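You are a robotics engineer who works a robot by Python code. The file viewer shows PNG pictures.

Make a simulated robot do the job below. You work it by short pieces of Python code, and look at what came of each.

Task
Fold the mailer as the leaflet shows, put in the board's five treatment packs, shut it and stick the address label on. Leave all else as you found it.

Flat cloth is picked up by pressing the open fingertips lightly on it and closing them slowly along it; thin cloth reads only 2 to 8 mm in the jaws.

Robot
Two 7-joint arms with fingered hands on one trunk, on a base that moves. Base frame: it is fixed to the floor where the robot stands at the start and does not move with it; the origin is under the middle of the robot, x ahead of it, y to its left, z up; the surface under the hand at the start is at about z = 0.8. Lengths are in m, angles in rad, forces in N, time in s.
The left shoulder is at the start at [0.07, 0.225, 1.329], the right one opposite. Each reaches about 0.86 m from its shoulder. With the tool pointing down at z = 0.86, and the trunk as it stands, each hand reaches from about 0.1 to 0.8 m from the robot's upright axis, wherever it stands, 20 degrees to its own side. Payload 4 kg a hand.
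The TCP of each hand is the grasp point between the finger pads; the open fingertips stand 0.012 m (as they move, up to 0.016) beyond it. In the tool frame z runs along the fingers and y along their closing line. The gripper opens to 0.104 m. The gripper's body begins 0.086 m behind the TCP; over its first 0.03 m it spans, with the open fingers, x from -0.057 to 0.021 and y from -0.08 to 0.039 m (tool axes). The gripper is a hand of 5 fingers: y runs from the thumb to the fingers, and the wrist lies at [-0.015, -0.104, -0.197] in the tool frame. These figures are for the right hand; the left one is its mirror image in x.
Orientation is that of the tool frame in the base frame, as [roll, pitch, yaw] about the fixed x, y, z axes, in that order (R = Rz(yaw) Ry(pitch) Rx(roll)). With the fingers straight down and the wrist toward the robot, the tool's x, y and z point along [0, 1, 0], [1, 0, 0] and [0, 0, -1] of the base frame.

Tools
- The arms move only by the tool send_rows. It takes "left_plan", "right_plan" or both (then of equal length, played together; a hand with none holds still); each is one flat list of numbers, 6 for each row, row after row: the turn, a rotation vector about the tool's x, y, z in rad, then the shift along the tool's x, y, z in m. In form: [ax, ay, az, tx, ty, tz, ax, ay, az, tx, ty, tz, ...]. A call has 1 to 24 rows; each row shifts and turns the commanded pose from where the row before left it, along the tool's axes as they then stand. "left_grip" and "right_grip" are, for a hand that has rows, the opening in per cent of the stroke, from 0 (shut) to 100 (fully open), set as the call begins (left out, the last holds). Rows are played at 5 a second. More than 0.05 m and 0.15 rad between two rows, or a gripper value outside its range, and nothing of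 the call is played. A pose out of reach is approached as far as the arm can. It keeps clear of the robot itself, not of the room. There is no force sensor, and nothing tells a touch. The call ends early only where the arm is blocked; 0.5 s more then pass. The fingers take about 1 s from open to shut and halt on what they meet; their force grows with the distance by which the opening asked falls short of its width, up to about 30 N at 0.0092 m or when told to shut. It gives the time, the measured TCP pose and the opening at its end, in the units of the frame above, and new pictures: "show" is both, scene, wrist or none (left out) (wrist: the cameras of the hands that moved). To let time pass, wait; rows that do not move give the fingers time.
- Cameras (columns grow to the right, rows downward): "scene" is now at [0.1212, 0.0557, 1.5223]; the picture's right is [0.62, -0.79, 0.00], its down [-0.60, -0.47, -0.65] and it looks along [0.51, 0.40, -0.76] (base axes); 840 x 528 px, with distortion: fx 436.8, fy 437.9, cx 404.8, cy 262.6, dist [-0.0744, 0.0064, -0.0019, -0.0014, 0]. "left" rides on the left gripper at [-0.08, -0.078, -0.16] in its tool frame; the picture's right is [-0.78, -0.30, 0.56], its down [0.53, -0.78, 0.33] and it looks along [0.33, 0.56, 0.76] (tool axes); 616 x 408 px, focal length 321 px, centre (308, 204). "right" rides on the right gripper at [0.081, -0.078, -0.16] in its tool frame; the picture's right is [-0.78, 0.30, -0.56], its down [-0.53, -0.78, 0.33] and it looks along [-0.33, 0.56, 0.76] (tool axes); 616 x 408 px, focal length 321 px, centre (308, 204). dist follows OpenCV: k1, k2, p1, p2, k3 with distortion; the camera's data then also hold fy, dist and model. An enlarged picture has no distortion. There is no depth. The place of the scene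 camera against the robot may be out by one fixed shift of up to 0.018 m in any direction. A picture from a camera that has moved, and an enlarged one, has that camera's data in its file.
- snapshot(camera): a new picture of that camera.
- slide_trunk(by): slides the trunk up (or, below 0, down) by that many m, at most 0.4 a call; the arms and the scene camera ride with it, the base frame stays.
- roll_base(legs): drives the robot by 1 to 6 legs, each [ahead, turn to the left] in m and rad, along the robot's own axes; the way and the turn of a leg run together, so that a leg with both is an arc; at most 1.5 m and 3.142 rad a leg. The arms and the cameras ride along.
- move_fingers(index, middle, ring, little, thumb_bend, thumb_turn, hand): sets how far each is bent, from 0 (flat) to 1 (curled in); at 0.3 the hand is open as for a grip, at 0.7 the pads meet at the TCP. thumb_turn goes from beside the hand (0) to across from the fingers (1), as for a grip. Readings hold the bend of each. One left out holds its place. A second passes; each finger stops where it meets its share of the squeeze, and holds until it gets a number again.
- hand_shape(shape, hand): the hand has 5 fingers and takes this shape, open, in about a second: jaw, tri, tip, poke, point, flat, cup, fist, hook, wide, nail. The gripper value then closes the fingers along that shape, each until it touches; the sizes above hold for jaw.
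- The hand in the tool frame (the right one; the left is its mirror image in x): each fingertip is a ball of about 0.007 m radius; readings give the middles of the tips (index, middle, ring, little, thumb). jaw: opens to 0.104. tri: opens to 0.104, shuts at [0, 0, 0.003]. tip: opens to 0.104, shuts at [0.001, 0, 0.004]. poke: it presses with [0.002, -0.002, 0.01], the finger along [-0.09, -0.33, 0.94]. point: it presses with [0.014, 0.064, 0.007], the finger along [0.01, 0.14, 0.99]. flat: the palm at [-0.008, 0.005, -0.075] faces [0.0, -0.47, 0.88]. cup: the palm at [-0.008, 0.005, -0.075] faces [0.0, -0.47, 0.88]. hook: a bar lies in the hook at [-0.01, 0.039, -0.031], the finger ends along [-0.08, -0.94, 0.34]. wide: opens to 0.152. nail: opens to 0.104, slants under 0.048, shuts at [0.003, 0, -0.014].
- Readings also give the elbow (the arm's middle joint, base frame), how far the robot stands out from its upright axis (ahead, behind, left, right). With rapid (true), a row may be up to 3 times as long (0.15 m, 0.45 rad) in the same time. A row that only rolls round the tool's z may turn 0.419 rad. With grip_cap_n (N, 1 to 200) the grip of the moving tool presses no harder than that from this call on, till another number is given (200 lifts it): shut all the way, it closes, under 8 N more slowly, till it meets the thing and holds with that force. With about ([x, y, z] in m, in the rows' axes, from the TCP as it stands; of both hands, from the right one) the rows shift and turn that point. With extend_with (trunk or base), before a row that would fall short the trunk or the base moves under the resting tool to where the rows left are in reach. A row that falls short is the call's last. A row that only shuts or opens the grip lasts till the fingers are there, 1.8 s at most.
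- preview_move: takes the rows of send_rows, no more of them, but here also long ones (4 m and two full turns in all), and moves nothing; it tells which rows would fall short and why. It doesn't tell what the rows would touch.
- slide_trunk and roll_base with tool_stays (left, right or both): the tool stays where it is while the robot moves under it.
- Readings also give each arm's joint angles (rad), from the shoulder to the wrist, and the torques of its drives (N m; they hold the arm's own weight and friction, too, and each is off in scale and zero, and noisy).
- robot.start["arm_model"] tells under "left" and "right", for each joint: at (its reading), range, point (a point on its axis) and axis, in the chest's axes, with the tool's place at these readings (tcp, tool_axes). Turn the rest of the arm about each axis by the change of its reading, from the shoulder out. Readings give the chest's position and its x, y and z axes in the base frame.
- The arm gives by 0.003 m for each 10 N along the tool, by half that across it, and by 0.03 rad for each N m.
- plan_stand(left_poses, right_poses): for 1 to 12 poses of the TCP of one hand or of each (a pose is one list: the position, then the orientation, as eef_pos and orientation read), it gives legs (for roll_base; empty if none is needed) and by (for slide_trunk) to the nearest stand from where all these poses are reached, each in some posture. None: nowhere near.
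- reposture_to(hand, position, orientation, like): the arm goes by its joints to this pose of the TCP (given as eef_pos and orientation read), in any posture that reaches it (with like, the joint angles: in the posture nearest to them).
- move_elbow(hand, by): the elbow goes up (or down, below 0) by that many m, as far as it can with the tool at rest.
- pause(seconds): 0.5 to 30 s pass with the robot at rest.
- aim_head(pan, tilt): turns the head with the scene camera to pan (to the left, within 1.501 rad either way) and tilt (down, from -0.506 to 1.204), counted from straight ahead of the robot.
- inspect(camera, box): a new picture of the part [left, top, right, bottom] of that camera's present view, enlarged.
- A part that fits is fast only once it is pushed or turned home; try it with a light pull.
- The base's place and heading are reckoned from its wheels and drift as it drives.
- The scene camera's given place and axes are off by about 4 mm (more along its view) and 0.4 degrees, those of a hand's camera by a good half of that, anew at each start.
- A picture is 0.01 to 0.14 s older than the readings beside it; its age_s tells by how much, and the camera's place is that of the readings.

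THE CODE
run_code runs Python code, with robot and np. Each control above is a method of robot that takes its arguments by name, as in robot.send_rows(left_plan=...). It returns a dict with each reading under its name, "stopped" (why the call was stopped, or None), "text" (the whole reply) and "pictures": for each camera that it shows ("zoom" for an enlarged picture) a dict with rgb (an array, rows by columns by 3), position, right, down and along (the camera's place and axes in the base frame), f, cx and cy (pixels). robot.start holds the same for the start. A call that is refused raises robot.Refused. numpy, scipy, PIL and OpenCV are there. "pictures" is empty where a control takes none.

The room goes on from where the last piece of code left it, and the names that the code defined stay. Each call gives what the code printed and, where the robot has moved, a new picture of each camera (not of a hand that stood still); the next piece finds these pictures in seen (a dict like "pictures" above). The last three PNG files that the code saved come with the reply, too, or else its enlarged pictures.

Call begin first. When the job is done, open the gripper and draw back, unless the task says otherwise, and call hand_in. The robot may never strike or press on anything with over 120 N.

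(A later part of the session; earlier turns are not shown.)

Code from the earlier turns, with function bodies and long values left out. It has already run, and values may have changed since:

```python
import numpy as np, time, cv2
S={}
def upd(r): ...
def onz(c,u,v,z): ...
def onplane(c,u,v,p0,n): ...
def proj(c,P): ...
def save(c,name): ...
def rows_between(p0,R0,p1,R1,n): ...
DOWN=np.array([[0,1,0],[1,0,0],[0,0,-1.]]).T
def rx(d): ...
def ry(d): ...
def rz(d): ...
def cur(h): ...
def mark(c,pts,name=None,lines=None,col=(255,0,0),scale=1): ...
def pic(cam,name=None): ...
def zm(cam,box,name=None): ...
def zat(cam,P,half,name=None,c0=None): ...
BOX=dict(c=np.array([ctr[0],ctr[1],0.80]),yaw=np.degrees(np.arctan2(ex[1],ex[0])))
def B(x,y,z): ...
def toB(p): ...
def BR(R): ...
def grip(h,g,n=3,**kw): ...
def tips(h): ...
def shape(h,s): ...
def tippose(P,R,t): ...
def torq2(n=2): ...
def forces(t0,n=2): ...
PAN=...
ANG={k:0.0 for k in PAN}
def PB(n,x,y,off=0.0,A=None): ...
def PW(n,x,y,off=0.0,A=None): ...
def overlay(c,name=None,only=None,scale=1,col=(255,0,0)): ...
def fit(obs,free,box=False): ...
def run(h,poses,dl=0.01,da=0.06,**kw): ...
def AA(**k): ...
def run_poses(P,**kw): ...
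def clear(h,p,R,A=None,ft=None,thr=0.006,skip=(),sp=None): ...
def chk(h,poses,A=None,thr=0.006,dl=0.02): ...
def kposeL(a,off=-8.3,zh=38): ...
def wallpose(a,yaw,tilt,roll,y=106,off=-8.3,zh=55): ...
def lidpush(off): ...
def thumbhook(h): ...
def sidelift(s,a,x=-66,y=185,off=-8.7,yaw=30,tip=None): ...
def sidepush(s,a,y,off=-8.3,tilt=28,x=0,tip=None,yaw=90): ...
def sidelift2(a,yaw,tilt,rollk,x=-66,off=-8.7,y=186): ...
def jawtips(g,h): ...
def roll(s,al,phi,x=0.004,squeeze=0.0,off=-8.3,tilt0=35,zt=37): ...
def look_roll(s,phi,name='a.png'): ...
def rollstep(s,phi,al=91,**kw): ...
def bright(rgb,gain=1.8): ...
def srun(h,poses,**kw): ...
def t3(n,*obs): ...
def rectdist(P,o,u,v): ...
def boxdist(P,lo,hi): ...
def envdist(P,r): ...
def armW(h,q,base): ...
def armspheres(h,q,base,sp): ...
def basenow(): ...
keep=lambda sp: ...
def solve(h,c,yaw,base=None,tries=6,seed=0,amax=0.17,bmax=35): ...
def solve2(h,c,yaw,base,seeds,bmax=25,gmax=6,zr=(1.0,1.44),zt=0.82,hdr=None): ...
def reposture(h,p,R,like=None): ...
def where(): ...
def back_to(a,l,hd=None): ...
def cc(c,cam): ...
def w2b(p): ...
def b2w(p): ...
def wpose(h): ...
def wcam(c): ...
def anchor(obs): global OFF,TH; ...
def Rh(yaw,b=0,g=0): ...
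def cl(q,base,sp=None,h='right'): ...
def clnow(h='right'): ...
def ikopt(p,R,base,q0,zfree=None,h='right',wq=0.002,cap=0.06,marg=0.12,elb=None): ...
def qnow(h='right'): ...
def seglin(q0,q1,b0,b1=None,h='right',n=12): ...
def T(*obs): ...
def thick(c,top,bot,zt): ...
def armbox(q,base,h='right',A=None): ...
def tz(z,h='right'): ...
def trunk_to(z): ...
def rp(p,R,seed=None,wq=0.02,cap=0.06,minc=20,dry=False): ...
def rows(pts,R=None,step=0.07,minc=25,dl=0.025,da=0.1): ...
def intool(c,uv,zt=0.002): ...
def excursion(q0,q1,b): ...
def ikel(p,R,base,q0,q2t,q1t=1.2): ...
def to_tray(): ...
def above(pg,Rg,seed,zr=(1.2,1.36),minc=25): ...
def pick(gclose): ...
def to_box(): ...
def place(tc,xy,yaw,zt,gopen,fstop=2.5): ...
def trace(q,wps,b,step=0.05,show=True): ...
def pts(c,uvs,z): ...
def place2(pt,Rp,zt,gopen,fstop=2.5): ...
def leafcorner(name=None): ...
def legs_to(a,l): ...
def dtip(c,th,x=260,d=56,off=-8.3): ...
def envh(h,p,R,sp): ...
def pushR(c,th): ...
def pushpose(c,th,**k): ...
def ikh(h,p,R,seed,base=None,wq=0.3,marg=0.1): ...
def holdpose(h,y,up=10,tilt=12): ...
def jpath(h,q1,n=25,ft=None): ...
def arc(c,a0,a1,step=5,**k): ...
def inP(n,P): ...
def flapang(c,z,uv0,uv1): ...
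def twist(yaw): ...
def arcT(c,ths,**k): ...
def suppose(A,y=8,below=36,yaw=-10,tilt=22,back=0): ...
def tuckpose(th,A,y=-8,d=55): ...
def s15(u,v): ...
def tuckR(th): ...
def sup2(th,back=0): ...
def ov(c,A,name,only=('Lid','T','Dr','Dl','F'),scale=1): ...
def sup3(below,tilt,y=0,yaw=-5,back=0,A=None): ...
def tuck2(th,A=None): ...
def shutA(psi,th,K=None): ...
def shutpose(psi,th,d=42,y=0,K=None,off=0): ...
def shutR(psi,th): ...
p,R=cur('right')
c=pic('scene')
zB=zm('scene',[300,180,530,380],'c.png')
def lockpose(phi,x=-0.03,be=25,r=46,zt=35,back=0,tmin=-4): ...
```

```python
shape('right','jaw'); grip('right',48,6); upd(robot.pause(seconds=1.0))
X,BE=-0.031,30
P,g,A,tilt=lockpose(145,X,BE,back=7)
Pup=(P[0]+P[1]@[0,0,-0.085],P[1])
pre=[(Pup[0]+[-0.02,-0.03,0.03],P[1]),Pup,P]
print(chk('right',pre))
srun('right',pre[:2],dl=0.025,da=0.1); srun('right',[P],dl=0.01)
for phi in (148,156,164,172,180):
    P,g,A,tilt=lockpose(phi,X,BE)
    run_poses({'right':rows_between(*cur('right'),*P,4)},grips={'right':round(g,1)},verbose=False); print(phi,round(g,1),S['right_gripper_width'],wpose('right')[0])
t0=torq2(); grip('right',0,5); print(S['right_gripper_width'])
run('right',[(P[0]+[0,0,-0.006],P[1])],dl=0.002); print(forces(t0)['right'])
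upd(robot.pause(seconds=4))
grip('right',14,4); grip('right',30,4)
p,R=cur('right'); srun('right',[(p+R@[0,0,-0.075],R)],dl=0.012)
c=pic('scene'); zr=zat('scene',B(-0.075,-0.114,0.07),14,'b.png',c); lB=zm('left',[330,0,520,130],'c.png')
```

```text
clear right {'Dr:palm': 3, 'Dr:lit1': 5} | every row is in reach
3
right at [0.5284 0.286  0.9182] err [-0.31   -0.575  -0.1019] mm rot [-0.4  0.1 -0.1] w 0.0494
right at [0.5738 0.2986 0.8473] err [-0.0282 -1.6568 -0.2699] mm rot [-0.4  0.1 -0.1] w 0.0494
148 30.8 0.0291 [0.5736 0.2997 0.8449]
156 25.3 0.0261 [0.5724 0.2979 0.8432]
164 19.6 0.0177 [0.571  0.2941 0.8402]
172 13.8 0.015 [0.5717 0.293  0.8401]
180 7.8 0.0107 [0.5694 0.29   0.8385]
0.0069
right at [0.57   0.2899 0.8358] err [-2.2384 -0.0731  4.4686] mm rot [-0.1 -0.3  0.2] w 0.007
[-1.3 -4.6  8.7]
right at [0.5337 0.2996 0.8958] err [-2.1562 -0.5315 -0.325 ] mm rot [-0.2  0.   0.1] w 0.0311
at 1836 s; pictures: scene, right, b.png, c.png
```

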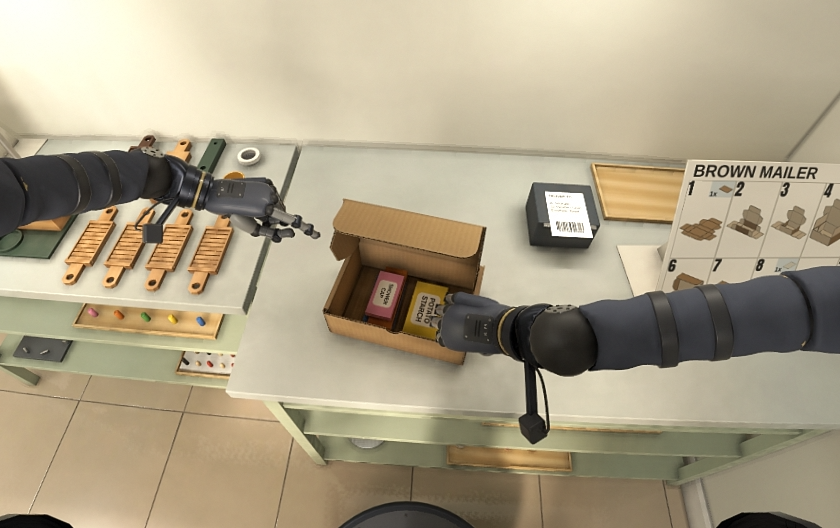

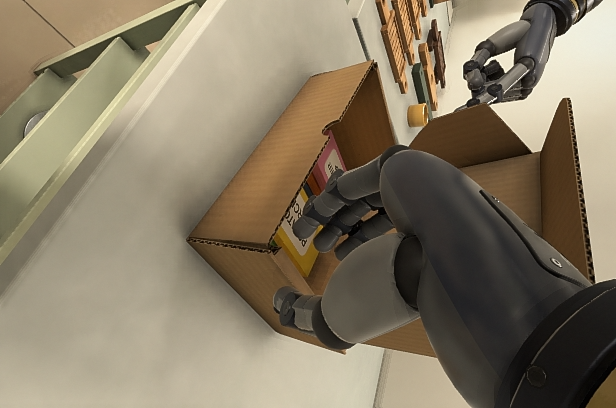

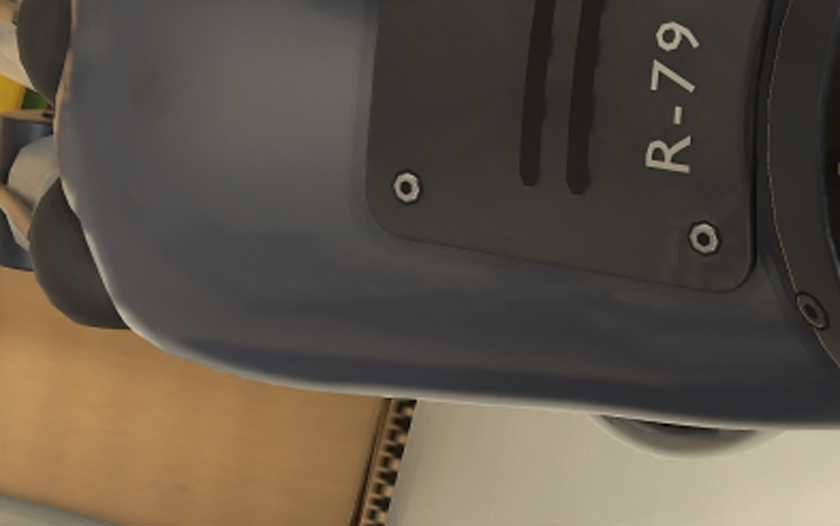

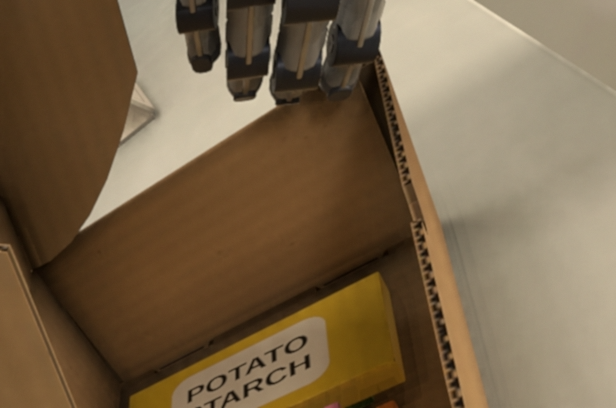

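```python
p,R=cur('right'); srun('right',[(p+[-0.02,-0.10,0.06],R)],dl=0.02)
c=pic('scene'); zr=zat('scene',B(-0.075,-0.114,0.07),14,'b.png',c); lT=zm('left',[365,70,465,130],'c.png'); zB=zm('scene',[300,180,530,380],'a.png')
```

```text
right at [0.5145 0.2004 0.9565] err [-1.3764  0.2403  0.375 ] mm rot [-0.2  0.1  0.2] w 0.0311
at 1838 s; pictures: scene, right, b.png, c.png, a.png
```

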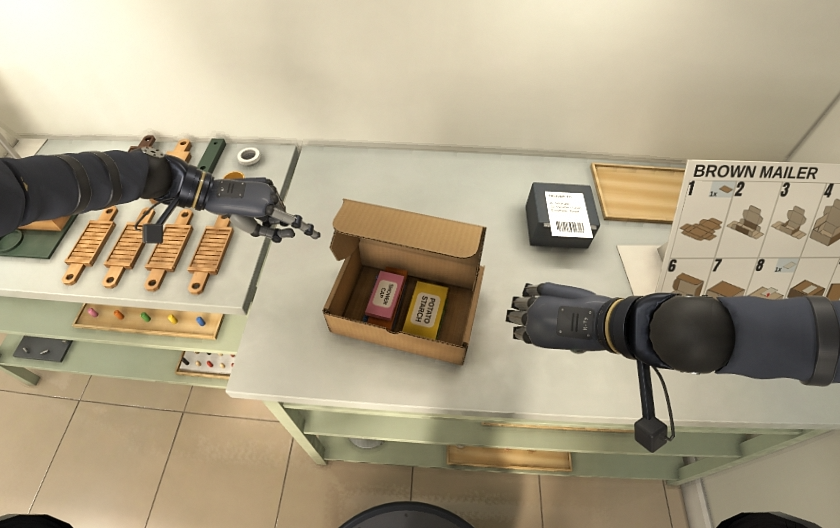

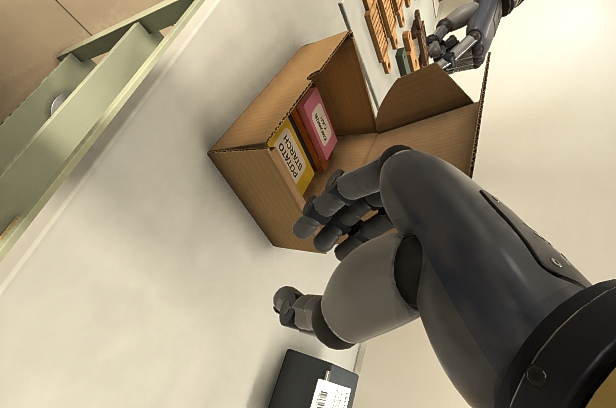

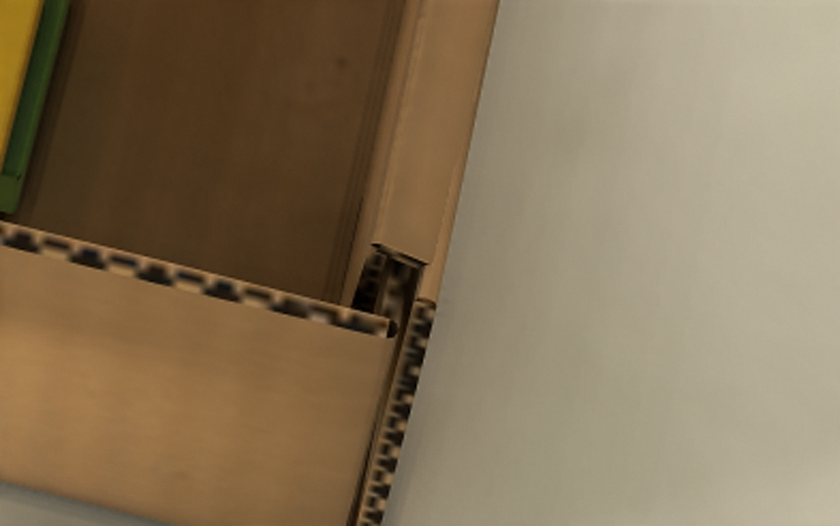

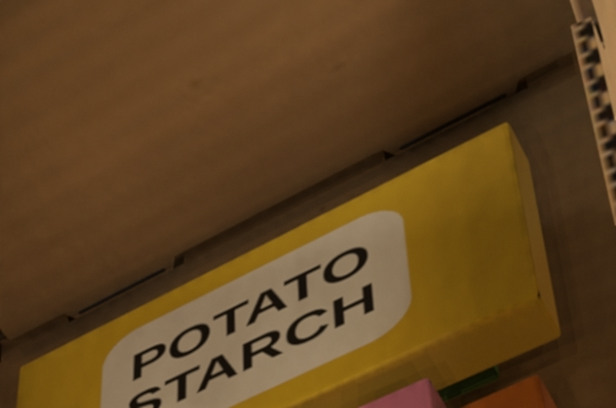

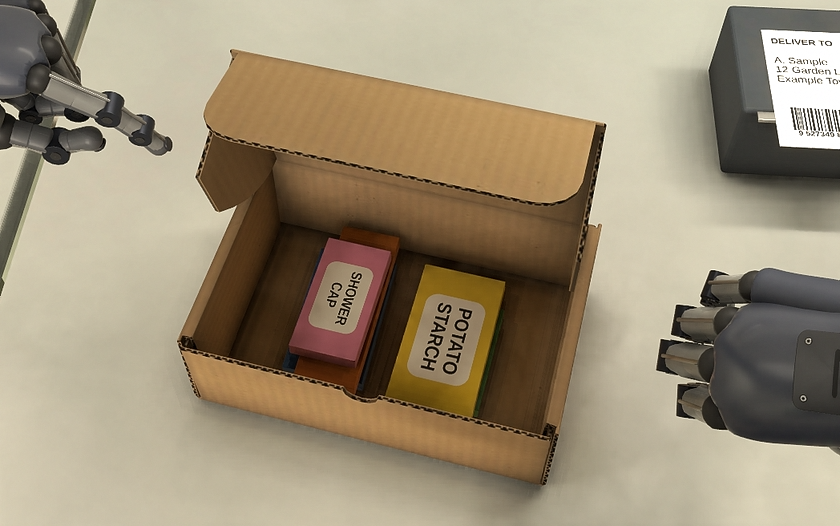

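```python
ANG.update(Or=90,Gr=79,Ir=101,Gl=79,Il=101)
fit([(zB,'base',(-77.5,119.5),(197,397)),(zB,'base',(-77.5,-119.5),(544,485)),(zB,'F',(-154,115),(182,348)),(zB,'F',(-154,-115),(550,440)),(zB,'Lid',(303,107),(231,51)),(zB,'Lid',(303,-107),(605,125)),(zB,'Dl',(272,175),(197,178)),(zB,'Dr',(272,-175),(581,265)),(zB,'K',(153.5,107),(275,155)),(zB,'T',(371,97),(207,124)),(zB,'T',(371,-97),(578,198)),(zr,'Gr',(-74,-203),(374,243)),(zr,'Gr',(-74,-197),(429,263))],['F','K','Lid','Dl','Dr','T'],box=True)
print('bridge seen at',[(toB(onz(zr,*uv,z))*1000).round(1) for uv,z in (((374,243),0.8815),((429,263),0.8805))])
grip('right',12,5); upd(robot.pause(seconds=1.0)); FJ=np.array(S['right_fingertips']); print(FJ)
def presspose(h,ft,y=0.1135,xc=-0.047,dz=0.0,lean=14):
    s=1 if h=='left' else -1
    R0=Rh(0,-s*lean,0); d=R0@(ft[0]-ft[4]); R1=rz(-np.degrees(np.arctan2(d[1],d[0])))@R0
    d=R1@(ft[0]-ft[4]); R=BR(ry(np.degrees(np.arctan2(d[2],d[0])))@R1)
    return tippose(B(xc,s*y,0.0805+0.0075+dz),R,(ft[0]+ft[4])/2)
PP=presspose('right',FJ); print([(toB(PP[0]+PP[1]@t)*1000).round(1) for t in FJ]); print(clear('right',*PP,thr=0.008))
pre=[(PP[0]+[-0.035,-0.05,0.04],PP[1]),presspose('right',FJ,dz=0.015),presspose('right',FJ,dz=0.005)]
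print(chk('right',pre))
```

```text
{'F': np.float64(85.5), 'K': np.float64(89.5), 'Lid': np.float64(16.3), 'Dl': np.float64(84.1), 'Dr': np.float64(87.1), 'T': np.float64(60.0)} {'c': array([0.6242, 0.397 , 0.8   ]), 'yaw': np.float64(-12.713285236171863)} res [0.4 1.2 0.5 0.4 1.  0.8 0.5 1.7 2.  2.3 4.7 1.8 1.2]
bridge seen at [array([ -74.3, -110.8,   81.5]), array([ -74.6, -117.3,   80.5])]
[[ 0.0065  0.013   0.0038]
 [-0.0119  0.0121  0.0038]
 [-0.0274  0.0146  0.0007]
 [-0.0417  0.0157 -0.0124]
 [ 0.0001 -0.0147  0.0029]]
[array([ -32.8, -113.5,   88. ]), array([ -37.8, -130.7,   83.7]), array([ -38.9, -146.6,   83. ]), array([ -41.5, -163.5,   92.3]), array([ -61.2, -113.5,   88. ])]
{'Ir:thT': -1, 'Gr:thT': -1, 'Ir:idxT': -1, 'Gr:idxT': -1, 'Or:thT': 1, 'Or:idxT': 2, 'FEr:thT': 3, 'FEr:idxT': 4, 'Gr:idx3': 4, 'Ir:idx3': 4, 'Ir:th3': 5, 'Gr:th3': 5, 'Gr:midT': 5, 'Or:midT': 5, 'Or:idx3': 5, 'Dr:idx1': 6, 'Dr:idx2': 7, 'Or:th3': 7, 'Gr:mid3': 8, 'Or:mid3': 8}
clear right {'Dr:idx1': 4, 'Ir:thT': 4, 'Gr:thT': 4, 'Ir:idxT': 4, 'Gr:idxT': 4, 'Dr:idx2': 5, 'Or:thT': 6} | every row is in reach
4
at 1841 s; pictures: scene, right
```

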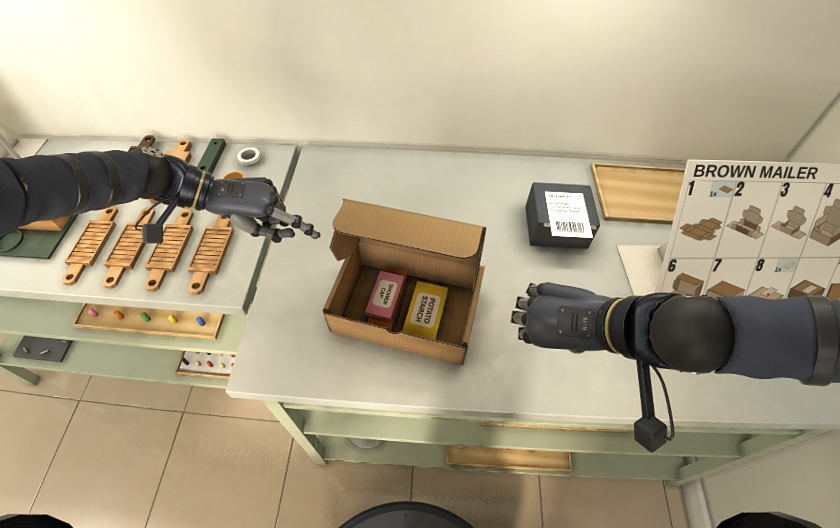

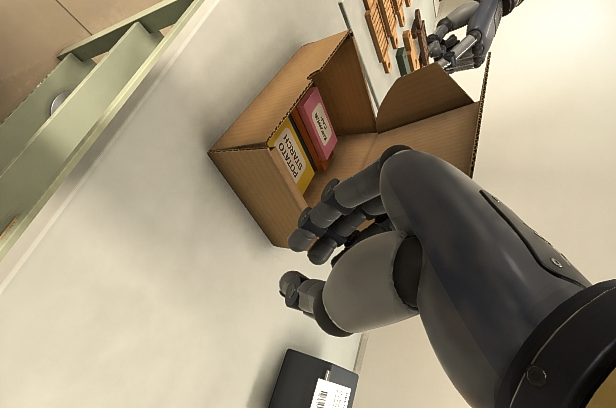

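```python
import inspect as _i
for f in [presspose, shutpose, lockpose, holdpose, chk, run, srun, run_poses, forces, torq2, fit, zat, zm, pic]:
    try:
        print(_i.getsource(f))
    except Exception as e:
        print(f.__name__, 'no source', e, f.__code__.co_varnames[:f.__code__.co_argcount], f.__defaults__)
print(BOX, ANG)
r=robot.snapshot(camera='scene')
print(r['text'][:1500])
```

```text
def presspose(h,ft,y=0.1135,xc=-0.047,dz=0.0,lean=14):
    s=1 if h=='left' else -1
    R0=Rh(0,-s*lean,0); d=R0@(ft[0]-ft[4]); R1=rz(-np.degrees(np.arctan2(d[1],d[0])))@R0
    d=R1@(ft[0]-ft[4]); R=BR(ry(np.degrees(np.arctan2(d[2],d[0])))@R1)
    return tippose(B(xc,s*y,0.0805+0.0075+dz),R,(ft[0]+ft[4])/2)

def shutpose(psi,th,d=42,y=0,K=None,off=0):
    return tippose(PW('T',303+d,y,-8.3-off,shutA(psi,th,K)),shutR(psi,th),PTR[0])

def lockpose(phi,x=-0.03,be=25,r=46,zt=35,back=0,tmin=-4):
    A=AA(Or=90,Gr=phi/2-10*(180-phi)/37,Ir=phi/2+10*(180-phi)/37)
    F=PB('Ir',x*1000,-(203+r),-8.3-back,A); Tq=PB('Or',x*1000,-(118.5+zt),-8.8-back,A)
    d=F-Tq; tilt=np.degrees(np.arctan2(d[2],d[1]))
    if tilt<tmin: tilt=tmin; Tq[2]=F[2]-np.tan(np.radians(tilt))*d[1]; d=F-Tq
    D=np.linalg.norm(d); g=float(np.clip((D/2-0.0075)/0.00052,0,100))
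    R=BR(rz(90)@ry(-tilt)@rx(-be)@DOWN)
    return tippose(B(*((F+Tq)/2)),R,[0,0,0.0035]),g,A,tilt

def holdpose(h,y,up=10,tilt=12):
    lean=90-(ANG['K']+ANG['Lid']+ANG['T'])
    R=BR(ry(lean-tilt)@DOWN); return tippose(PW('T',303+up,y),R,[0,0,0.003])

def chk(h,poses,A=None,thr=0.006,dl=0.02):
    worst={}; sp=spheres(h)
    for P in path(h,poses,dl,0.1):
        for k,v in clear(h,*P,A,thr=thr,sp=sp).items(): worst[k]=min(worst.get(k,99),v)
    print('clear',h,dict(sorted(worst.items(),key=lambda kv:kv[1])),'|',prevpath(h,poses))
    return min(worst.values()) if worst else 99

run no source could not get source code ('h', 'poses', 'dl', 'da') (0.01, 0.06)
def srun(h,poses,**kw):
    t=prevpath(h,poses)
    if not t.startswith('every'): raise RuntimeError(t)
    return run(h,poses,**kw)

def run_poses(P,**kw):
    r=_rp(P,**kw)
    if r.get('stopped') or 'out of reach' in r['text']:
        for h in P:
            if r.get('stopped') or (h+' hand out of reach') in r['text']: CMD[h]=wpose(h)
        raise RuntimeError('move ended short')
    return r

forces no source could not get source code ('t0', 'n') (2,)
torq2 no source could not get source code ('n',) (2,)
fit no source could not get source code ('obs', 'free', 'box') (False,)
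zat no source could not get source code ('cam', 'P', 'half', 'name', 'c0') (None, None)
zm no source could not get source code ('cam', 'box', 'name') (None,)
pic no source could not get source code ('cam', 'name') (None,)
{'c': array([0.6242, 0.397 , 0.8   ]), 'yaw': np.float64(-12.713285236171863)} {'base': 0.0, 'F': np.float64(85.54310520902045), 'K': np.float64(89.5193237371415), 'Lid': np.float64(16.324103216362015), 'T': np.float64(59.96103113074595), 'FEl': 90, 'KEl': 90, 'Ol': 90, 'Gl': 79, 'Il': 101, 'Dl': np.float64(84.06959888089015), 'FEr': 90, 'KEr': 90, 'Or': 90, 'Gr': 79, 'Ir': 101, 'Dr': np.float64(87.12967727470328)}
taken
at 1841 s; pictures: none, as the robot has not moved
```

```python
pic('scene','s.png'); pic('left','l.png'); pic('right','r.png')
```

```text
at 1841 s; pictures: s.png, l.png, r.png
```

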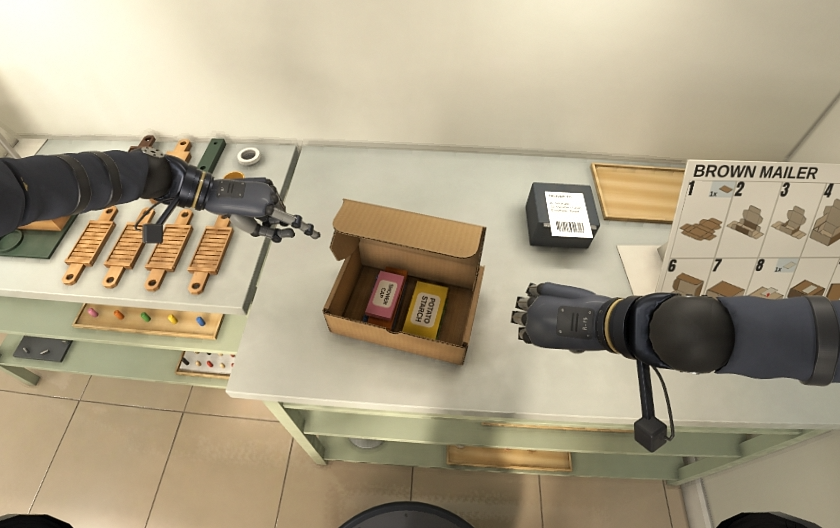

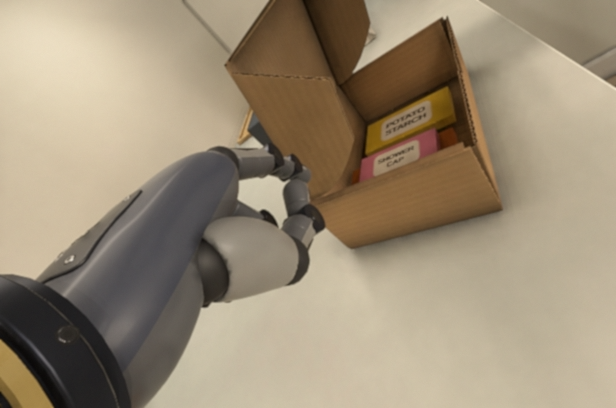

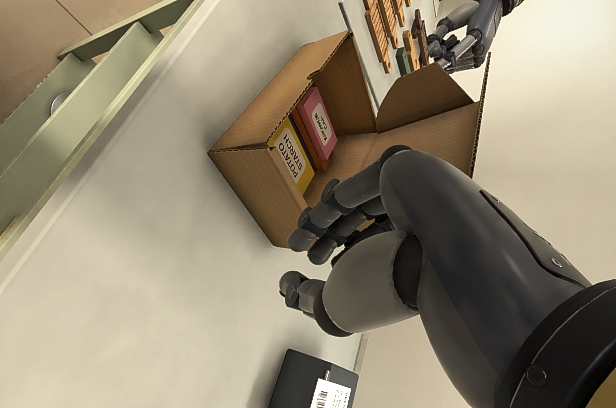

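```python
zat('scene',B(-0.075,-0.114,0.07),14,'a.png')
zm('left',[330,0,520,130],'b.png')
PP=presspose('right',FJ)
pre=[(PP[0]+[-0.035,-0.05,0.04],PP[1]),presspose('right',FJ,dz=0.015),presspose('right',FJ,dz=0.005)]
print(PP, chk('right',pre))
print(S['right_fingertips'],FJ)
c=pic('scene'); overlay(c,'c.png',scale=2)
```

```text
clear right {'Dr:idx1': 4, 'Ir:thT': 4, 'Gr:thT': 4, 'Ir:idxT': 4, 'Gr:idxT': 4, 'Dr:idx2': 5, 'Or:thT': 6} | every row is in reach
(array([0.5525, 0.2926, 0.8905]), array([[ 0.4275,  0.9002,  0.0827],
       [ 0.8725, -0.4348,  0.2229],
       [ 0.2366, -0.0231, -0.9713]])) 4
[[0.0065, 0.013, 0.0038], [-0.0119, 0.0121, 0.0038], [-0.0274, 0.0146, 0.0007], [-0.0417, 0.0157, -0.0124], [0.0001, -0.0147, 0.0029]] [[ 0.0065  0.013   0.0038]
 [-0.0119  0.0121  0.0038]
 [-0.0274  0.0146  0.0007]
 [-0.0417  0.0157 -0.0124]
 [ 0.0001 -0.0147  0.0029]]
at 1841 s; pictures: scene, a.png, b.png, c.png
```

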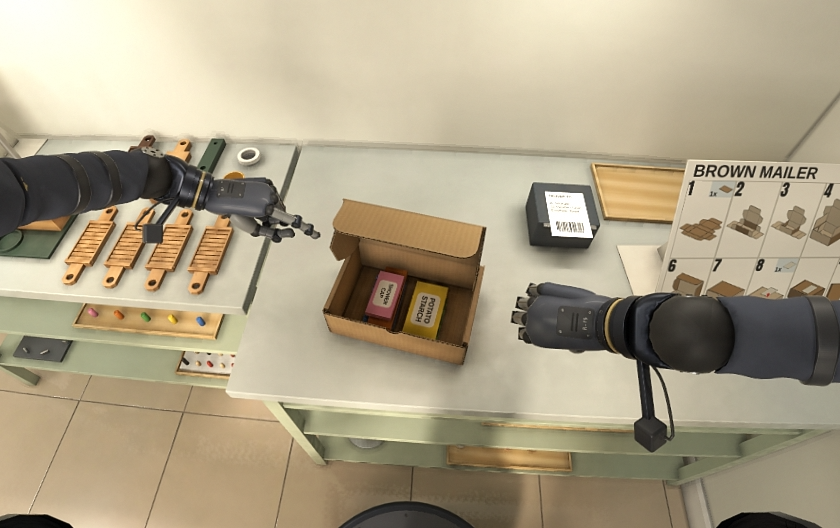

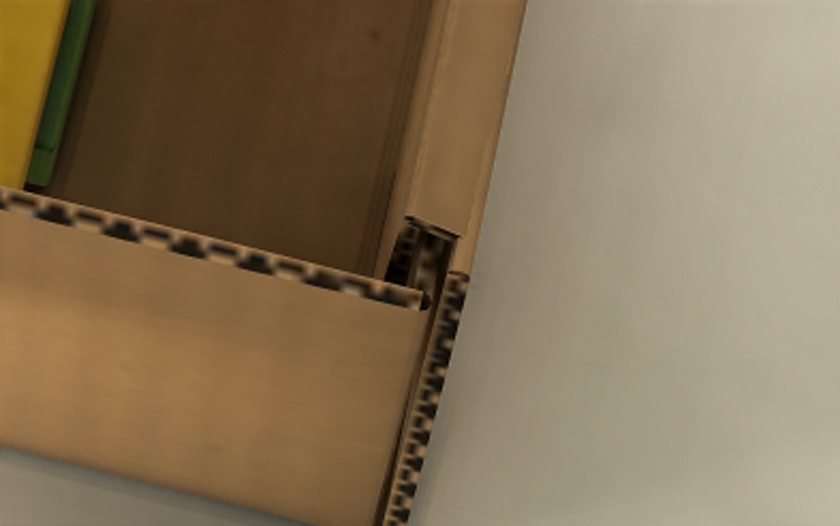

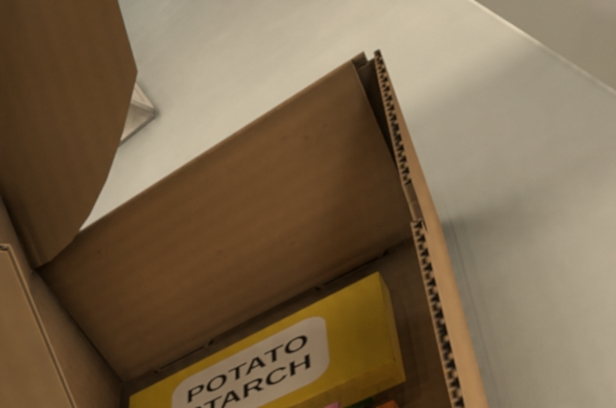

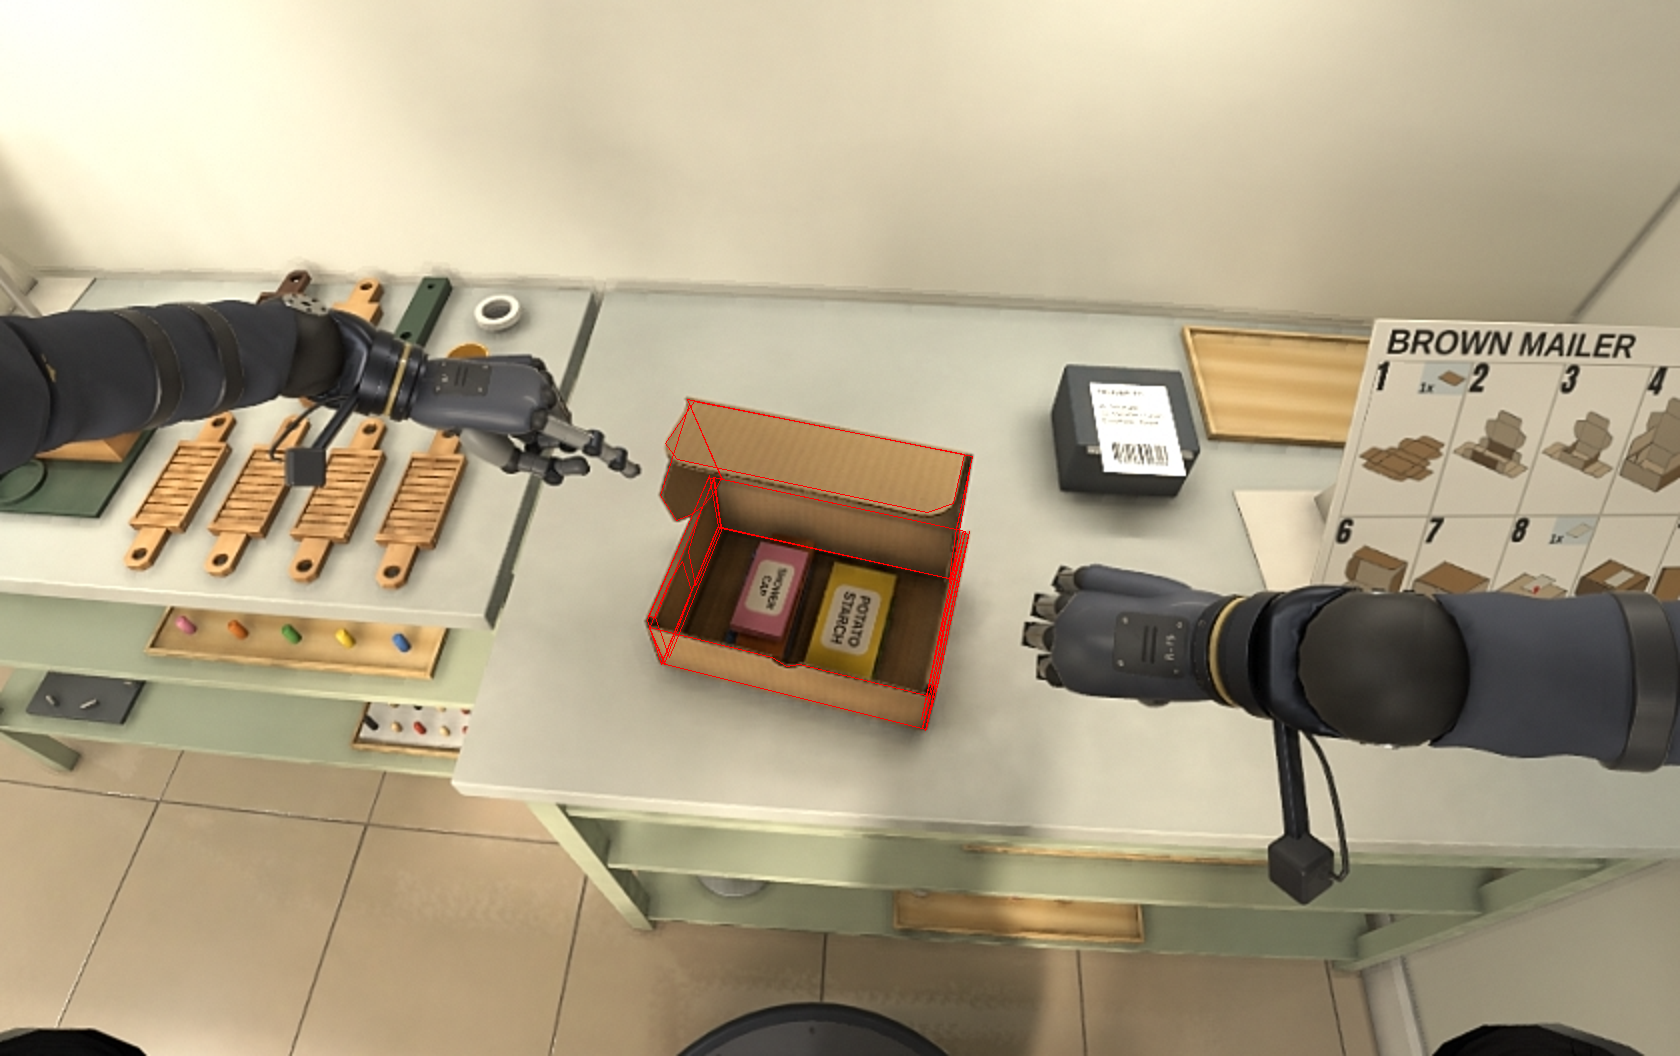

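```python
srun('right',pre[:2],dl=0.015,da=0.08)
srun('right',pre[2:],dl=0.004)
print([ (toB(t)*1000).round(1) for t in tips('right')])
c=pic('left'); zat('left',B(-0.047,-0.1135,0.08),35,'a.png',c)
zat('scene',B(-0.05,-0.114,0.08),30,'b.png')
zat('right',B(-0.05,-0.114,0.08),70,'c.png')
```

```text
right at [0.5531 0.2921 0.9044] err [ 0.6264 -0.4724 -1.0533] mm rot [-0.4  0.3  0.1] w 0.0125
right at [0.5508 0.292  0.8939] err [-1.6556 -0.5833 -1.5533] mm rot [-0.4  0.3  0.2] w 0.0125
[array([ -34.3, -114.4,   91.4]), array([ -39.3, -131.6,   87.2]), array([ -40.4, -147.6,   86.6]), array([ -42.9, -164.4,   96. ]), array([ -62.7, -114.5,   91.5])]
at 1849 s; pictures: scene, right, a.png, b.png, c.png
```

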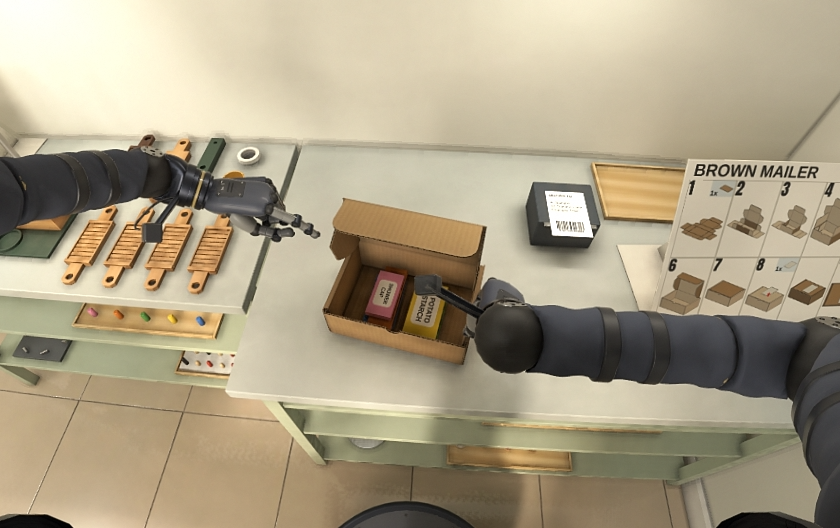

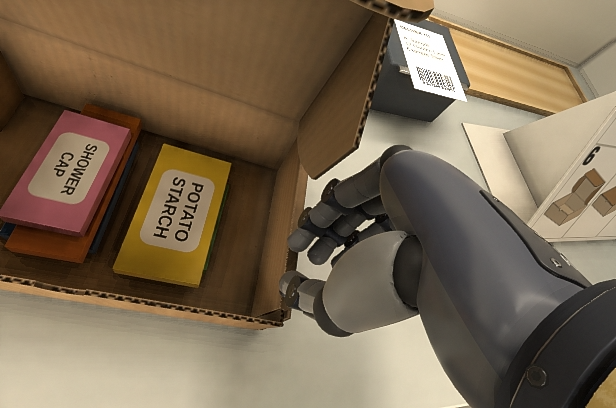

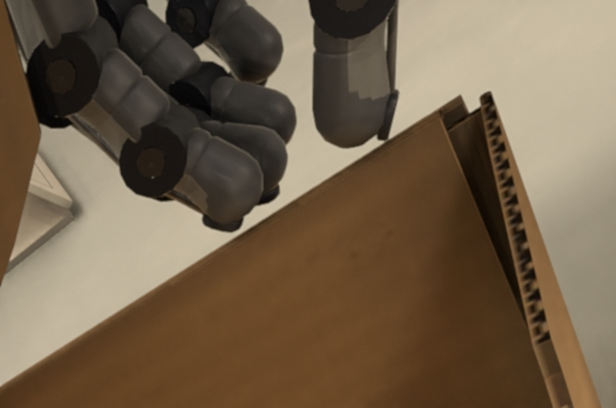

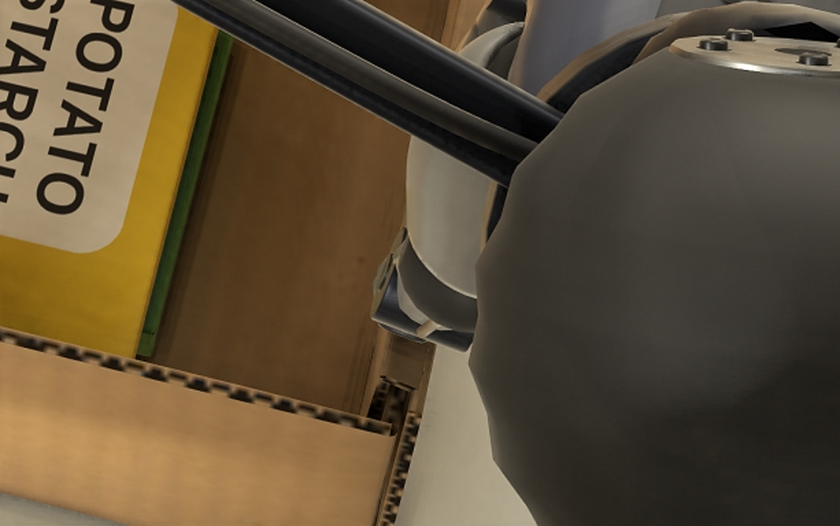

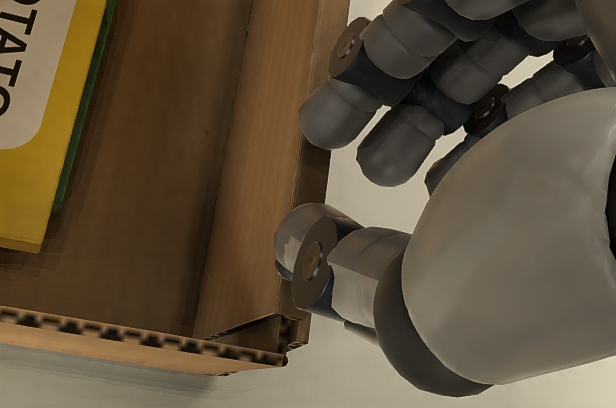

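```python
cl_=pic('left'); zl=zat('left',B(-0.047,-0.1135,0.08),35,None,cl_)
zr=zat('right',B(-0.05,-0.114,0.08),70)
for uv in [(319,20),(300,160),(283,305)]:
    print('inner edge',(toB(onz(zr,*uv,0.8+0.081))*1000).round(1))
for uv in [(350,5),(329,170),(308,330)]:
    print('outer edge',(toB(onz(zr,*uv,0.8+0.079))*1000).round(1))
n=rz(BOX['yaw'])@[0,1,0]
for uv in [(2,378),(240,232),(440,109)]:
    print('left',(toB(onplane(zl,*uv,B(0,-0.113,0),n))*1000).round(1))
print(proj(zr,tips('right')[[0,4]]), proj(zl,tips('right')[[0,4]]))
lines=[[PW(n,*v) for v in PAN[n][3]+PAN[n][3][:1]] for n in ['Gr','Ir','Or','F']]
mark(zr,tips('right'),'a.png',lines,scale=2); mark(zl,tips('right'),'b.png',lines,scale=2)
```

```text
inner edge [  -5.5 -110.    81. ]
inner edge [ -40.9 -110.1   81. ]
inner edge [ -72.1 -110.7   81. ]
outer edge [   2.  -117.9   79. ]
outer edge [ -40.9 -117.7   79. ]
outer edge [ -75.7 -117.3   79. ]
left [  26.3 -113.    83.4]
left [ -32.3 -113.    82.4]
left [ -75.  -113.    81.7]
[[337.7396 121.5674]
 [322.6695 252.3114]] [[228.984  187.3992]
 [359.3429 101.677 ]]
at 1849 s; pictures: a.png, b.png
```

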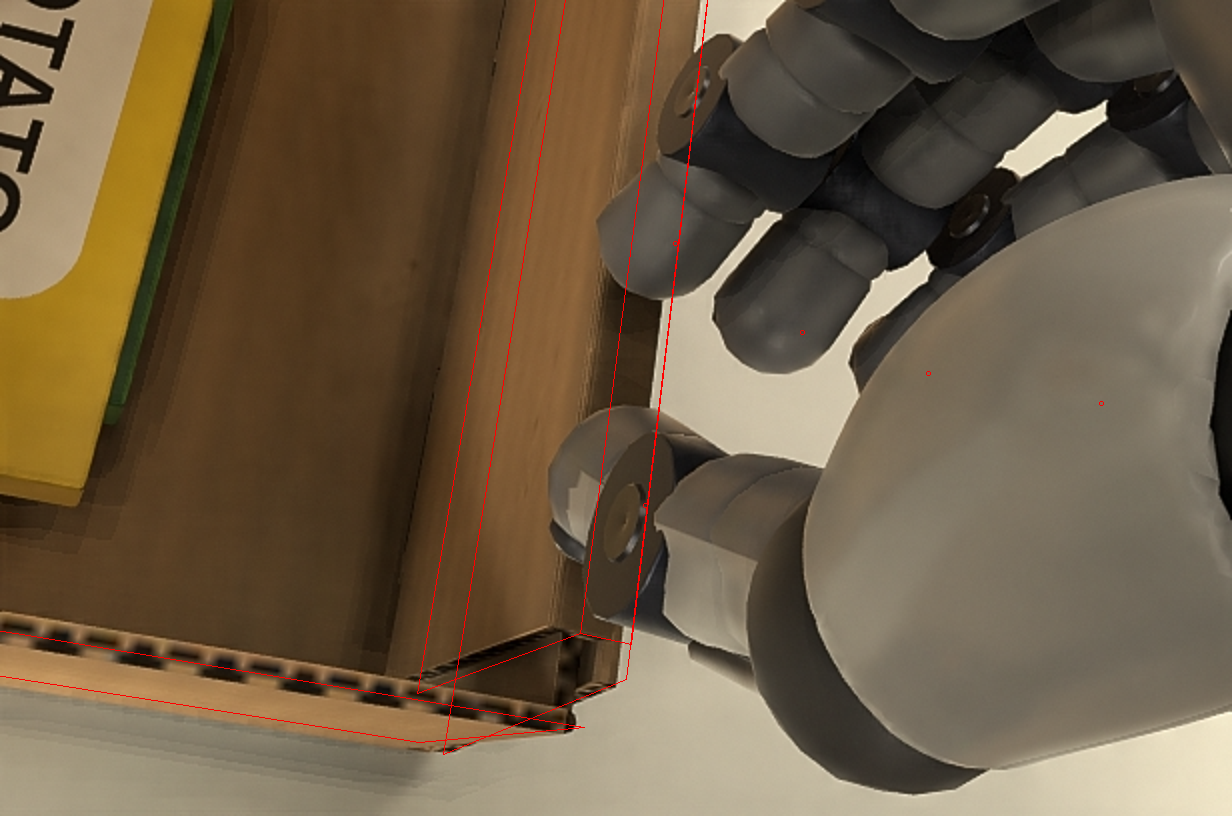

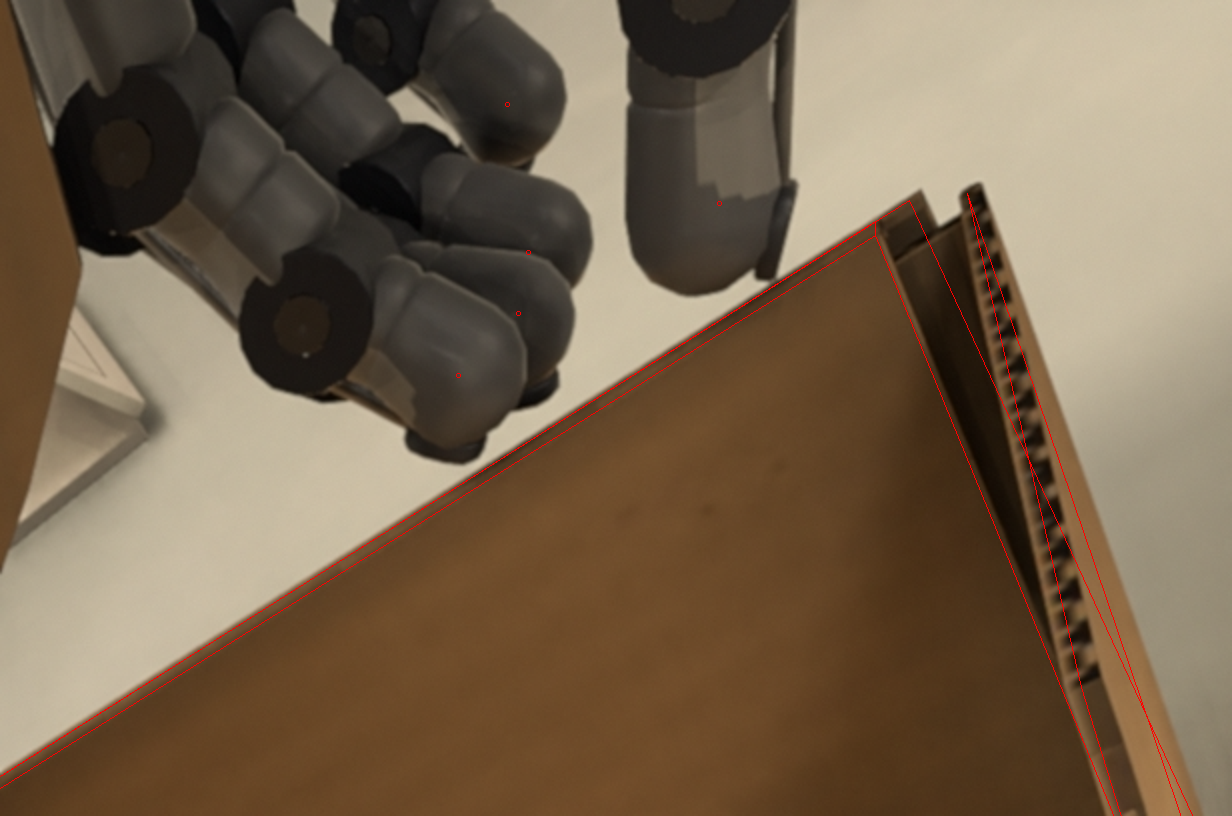

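```python
t0=torq2(3)
for dz in [0.002,-0.001,-0.004]:
    run('right',[presspose('right',FJ,y=0.1135,dz=dz)],dl=0.0015,verbose=False)
    print(dz,[ (toB(t)*1000).round(1) for t in tips('right')[[0,4]]],forces(t0)['right'],S['right_gripper_width'])
zat('left',B(-0.047,-0.1135,0.06),60,'a.png')
zat('right',B(-0.05,-0.114,0.08),70,'c.png')
```

```text
0.002 [array([ -34.1, -112.5,   91.6]), array([ -62.6, -112.6,   91.7])] [ 0.1 -0.6  4.5] 0.011
-0.001 [array([ -33.9, -112.9,   91.2]), array([ -61.3, -112.7,   92.7])] [-0.9 -0.8 12.8] 0.0096
-0.004 [array([ -34.1, -113.4,   91.3]), array([ -62. , -113.6,   91.8])] [-1.2 -1.4 17.8] 0.0137
at 1856 s; pictures: scene, a.png, c.png
```

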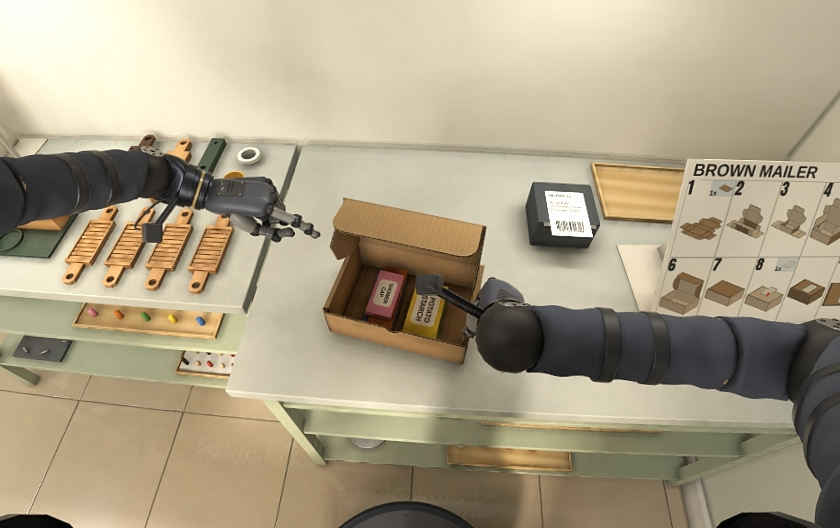

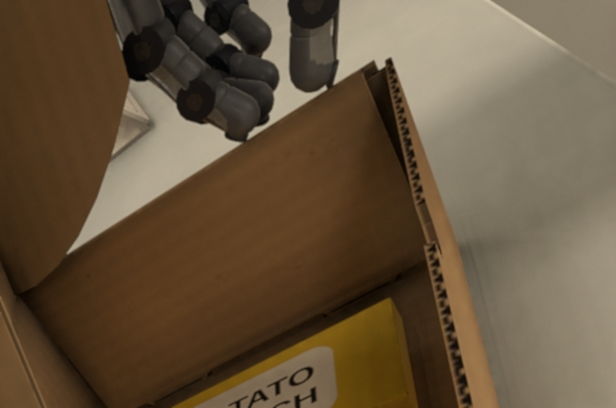

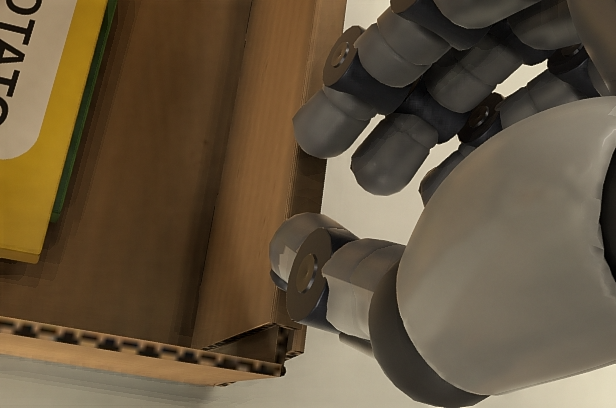

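```python
def cornerz(): return zm('left',[425,8,465,34])['rgb']
def tabz(): return zm('left',[372,68,462,128])['rgb']
i1=cornerz(); j1=tabz()
for dz in [-0.007,-0.010]:
    run('right',[presspose('right',FJ,y=0.1128,dz=dz)],dl=0.0015,verbose=False)
    print(dz,[ (toB(t)*1000).round(1) for t in tips('right')[[0,4]]],forces(t0)['right'],S['right_gripper_width'])
i2=cornerz(); j2=tabz()
save(np.vstack([np.hstack([i1,i2]),np.hstack([j1,j2])]),'a.png')
zat('right',B(-0.05,-0.114,0.08),70,'c.png')
```

```text
-0.007 [array([ -33.2, -111.9,   91.6]), array([ -61.1, -112.1,   92.2])] [-2.  -2.6 23.7] 0.0119
!! stop/err
right joints allow a turn about the tool's z of: [1.222, -6.283]
-0.01 [array([ -33.9, -111.9,   91. ]), array([ -62.3, -112.4,   91.9])] [-2.5 -3.6 27.1] 0.0137
at 1860 s; pictures: scene, a.png, c.png
```

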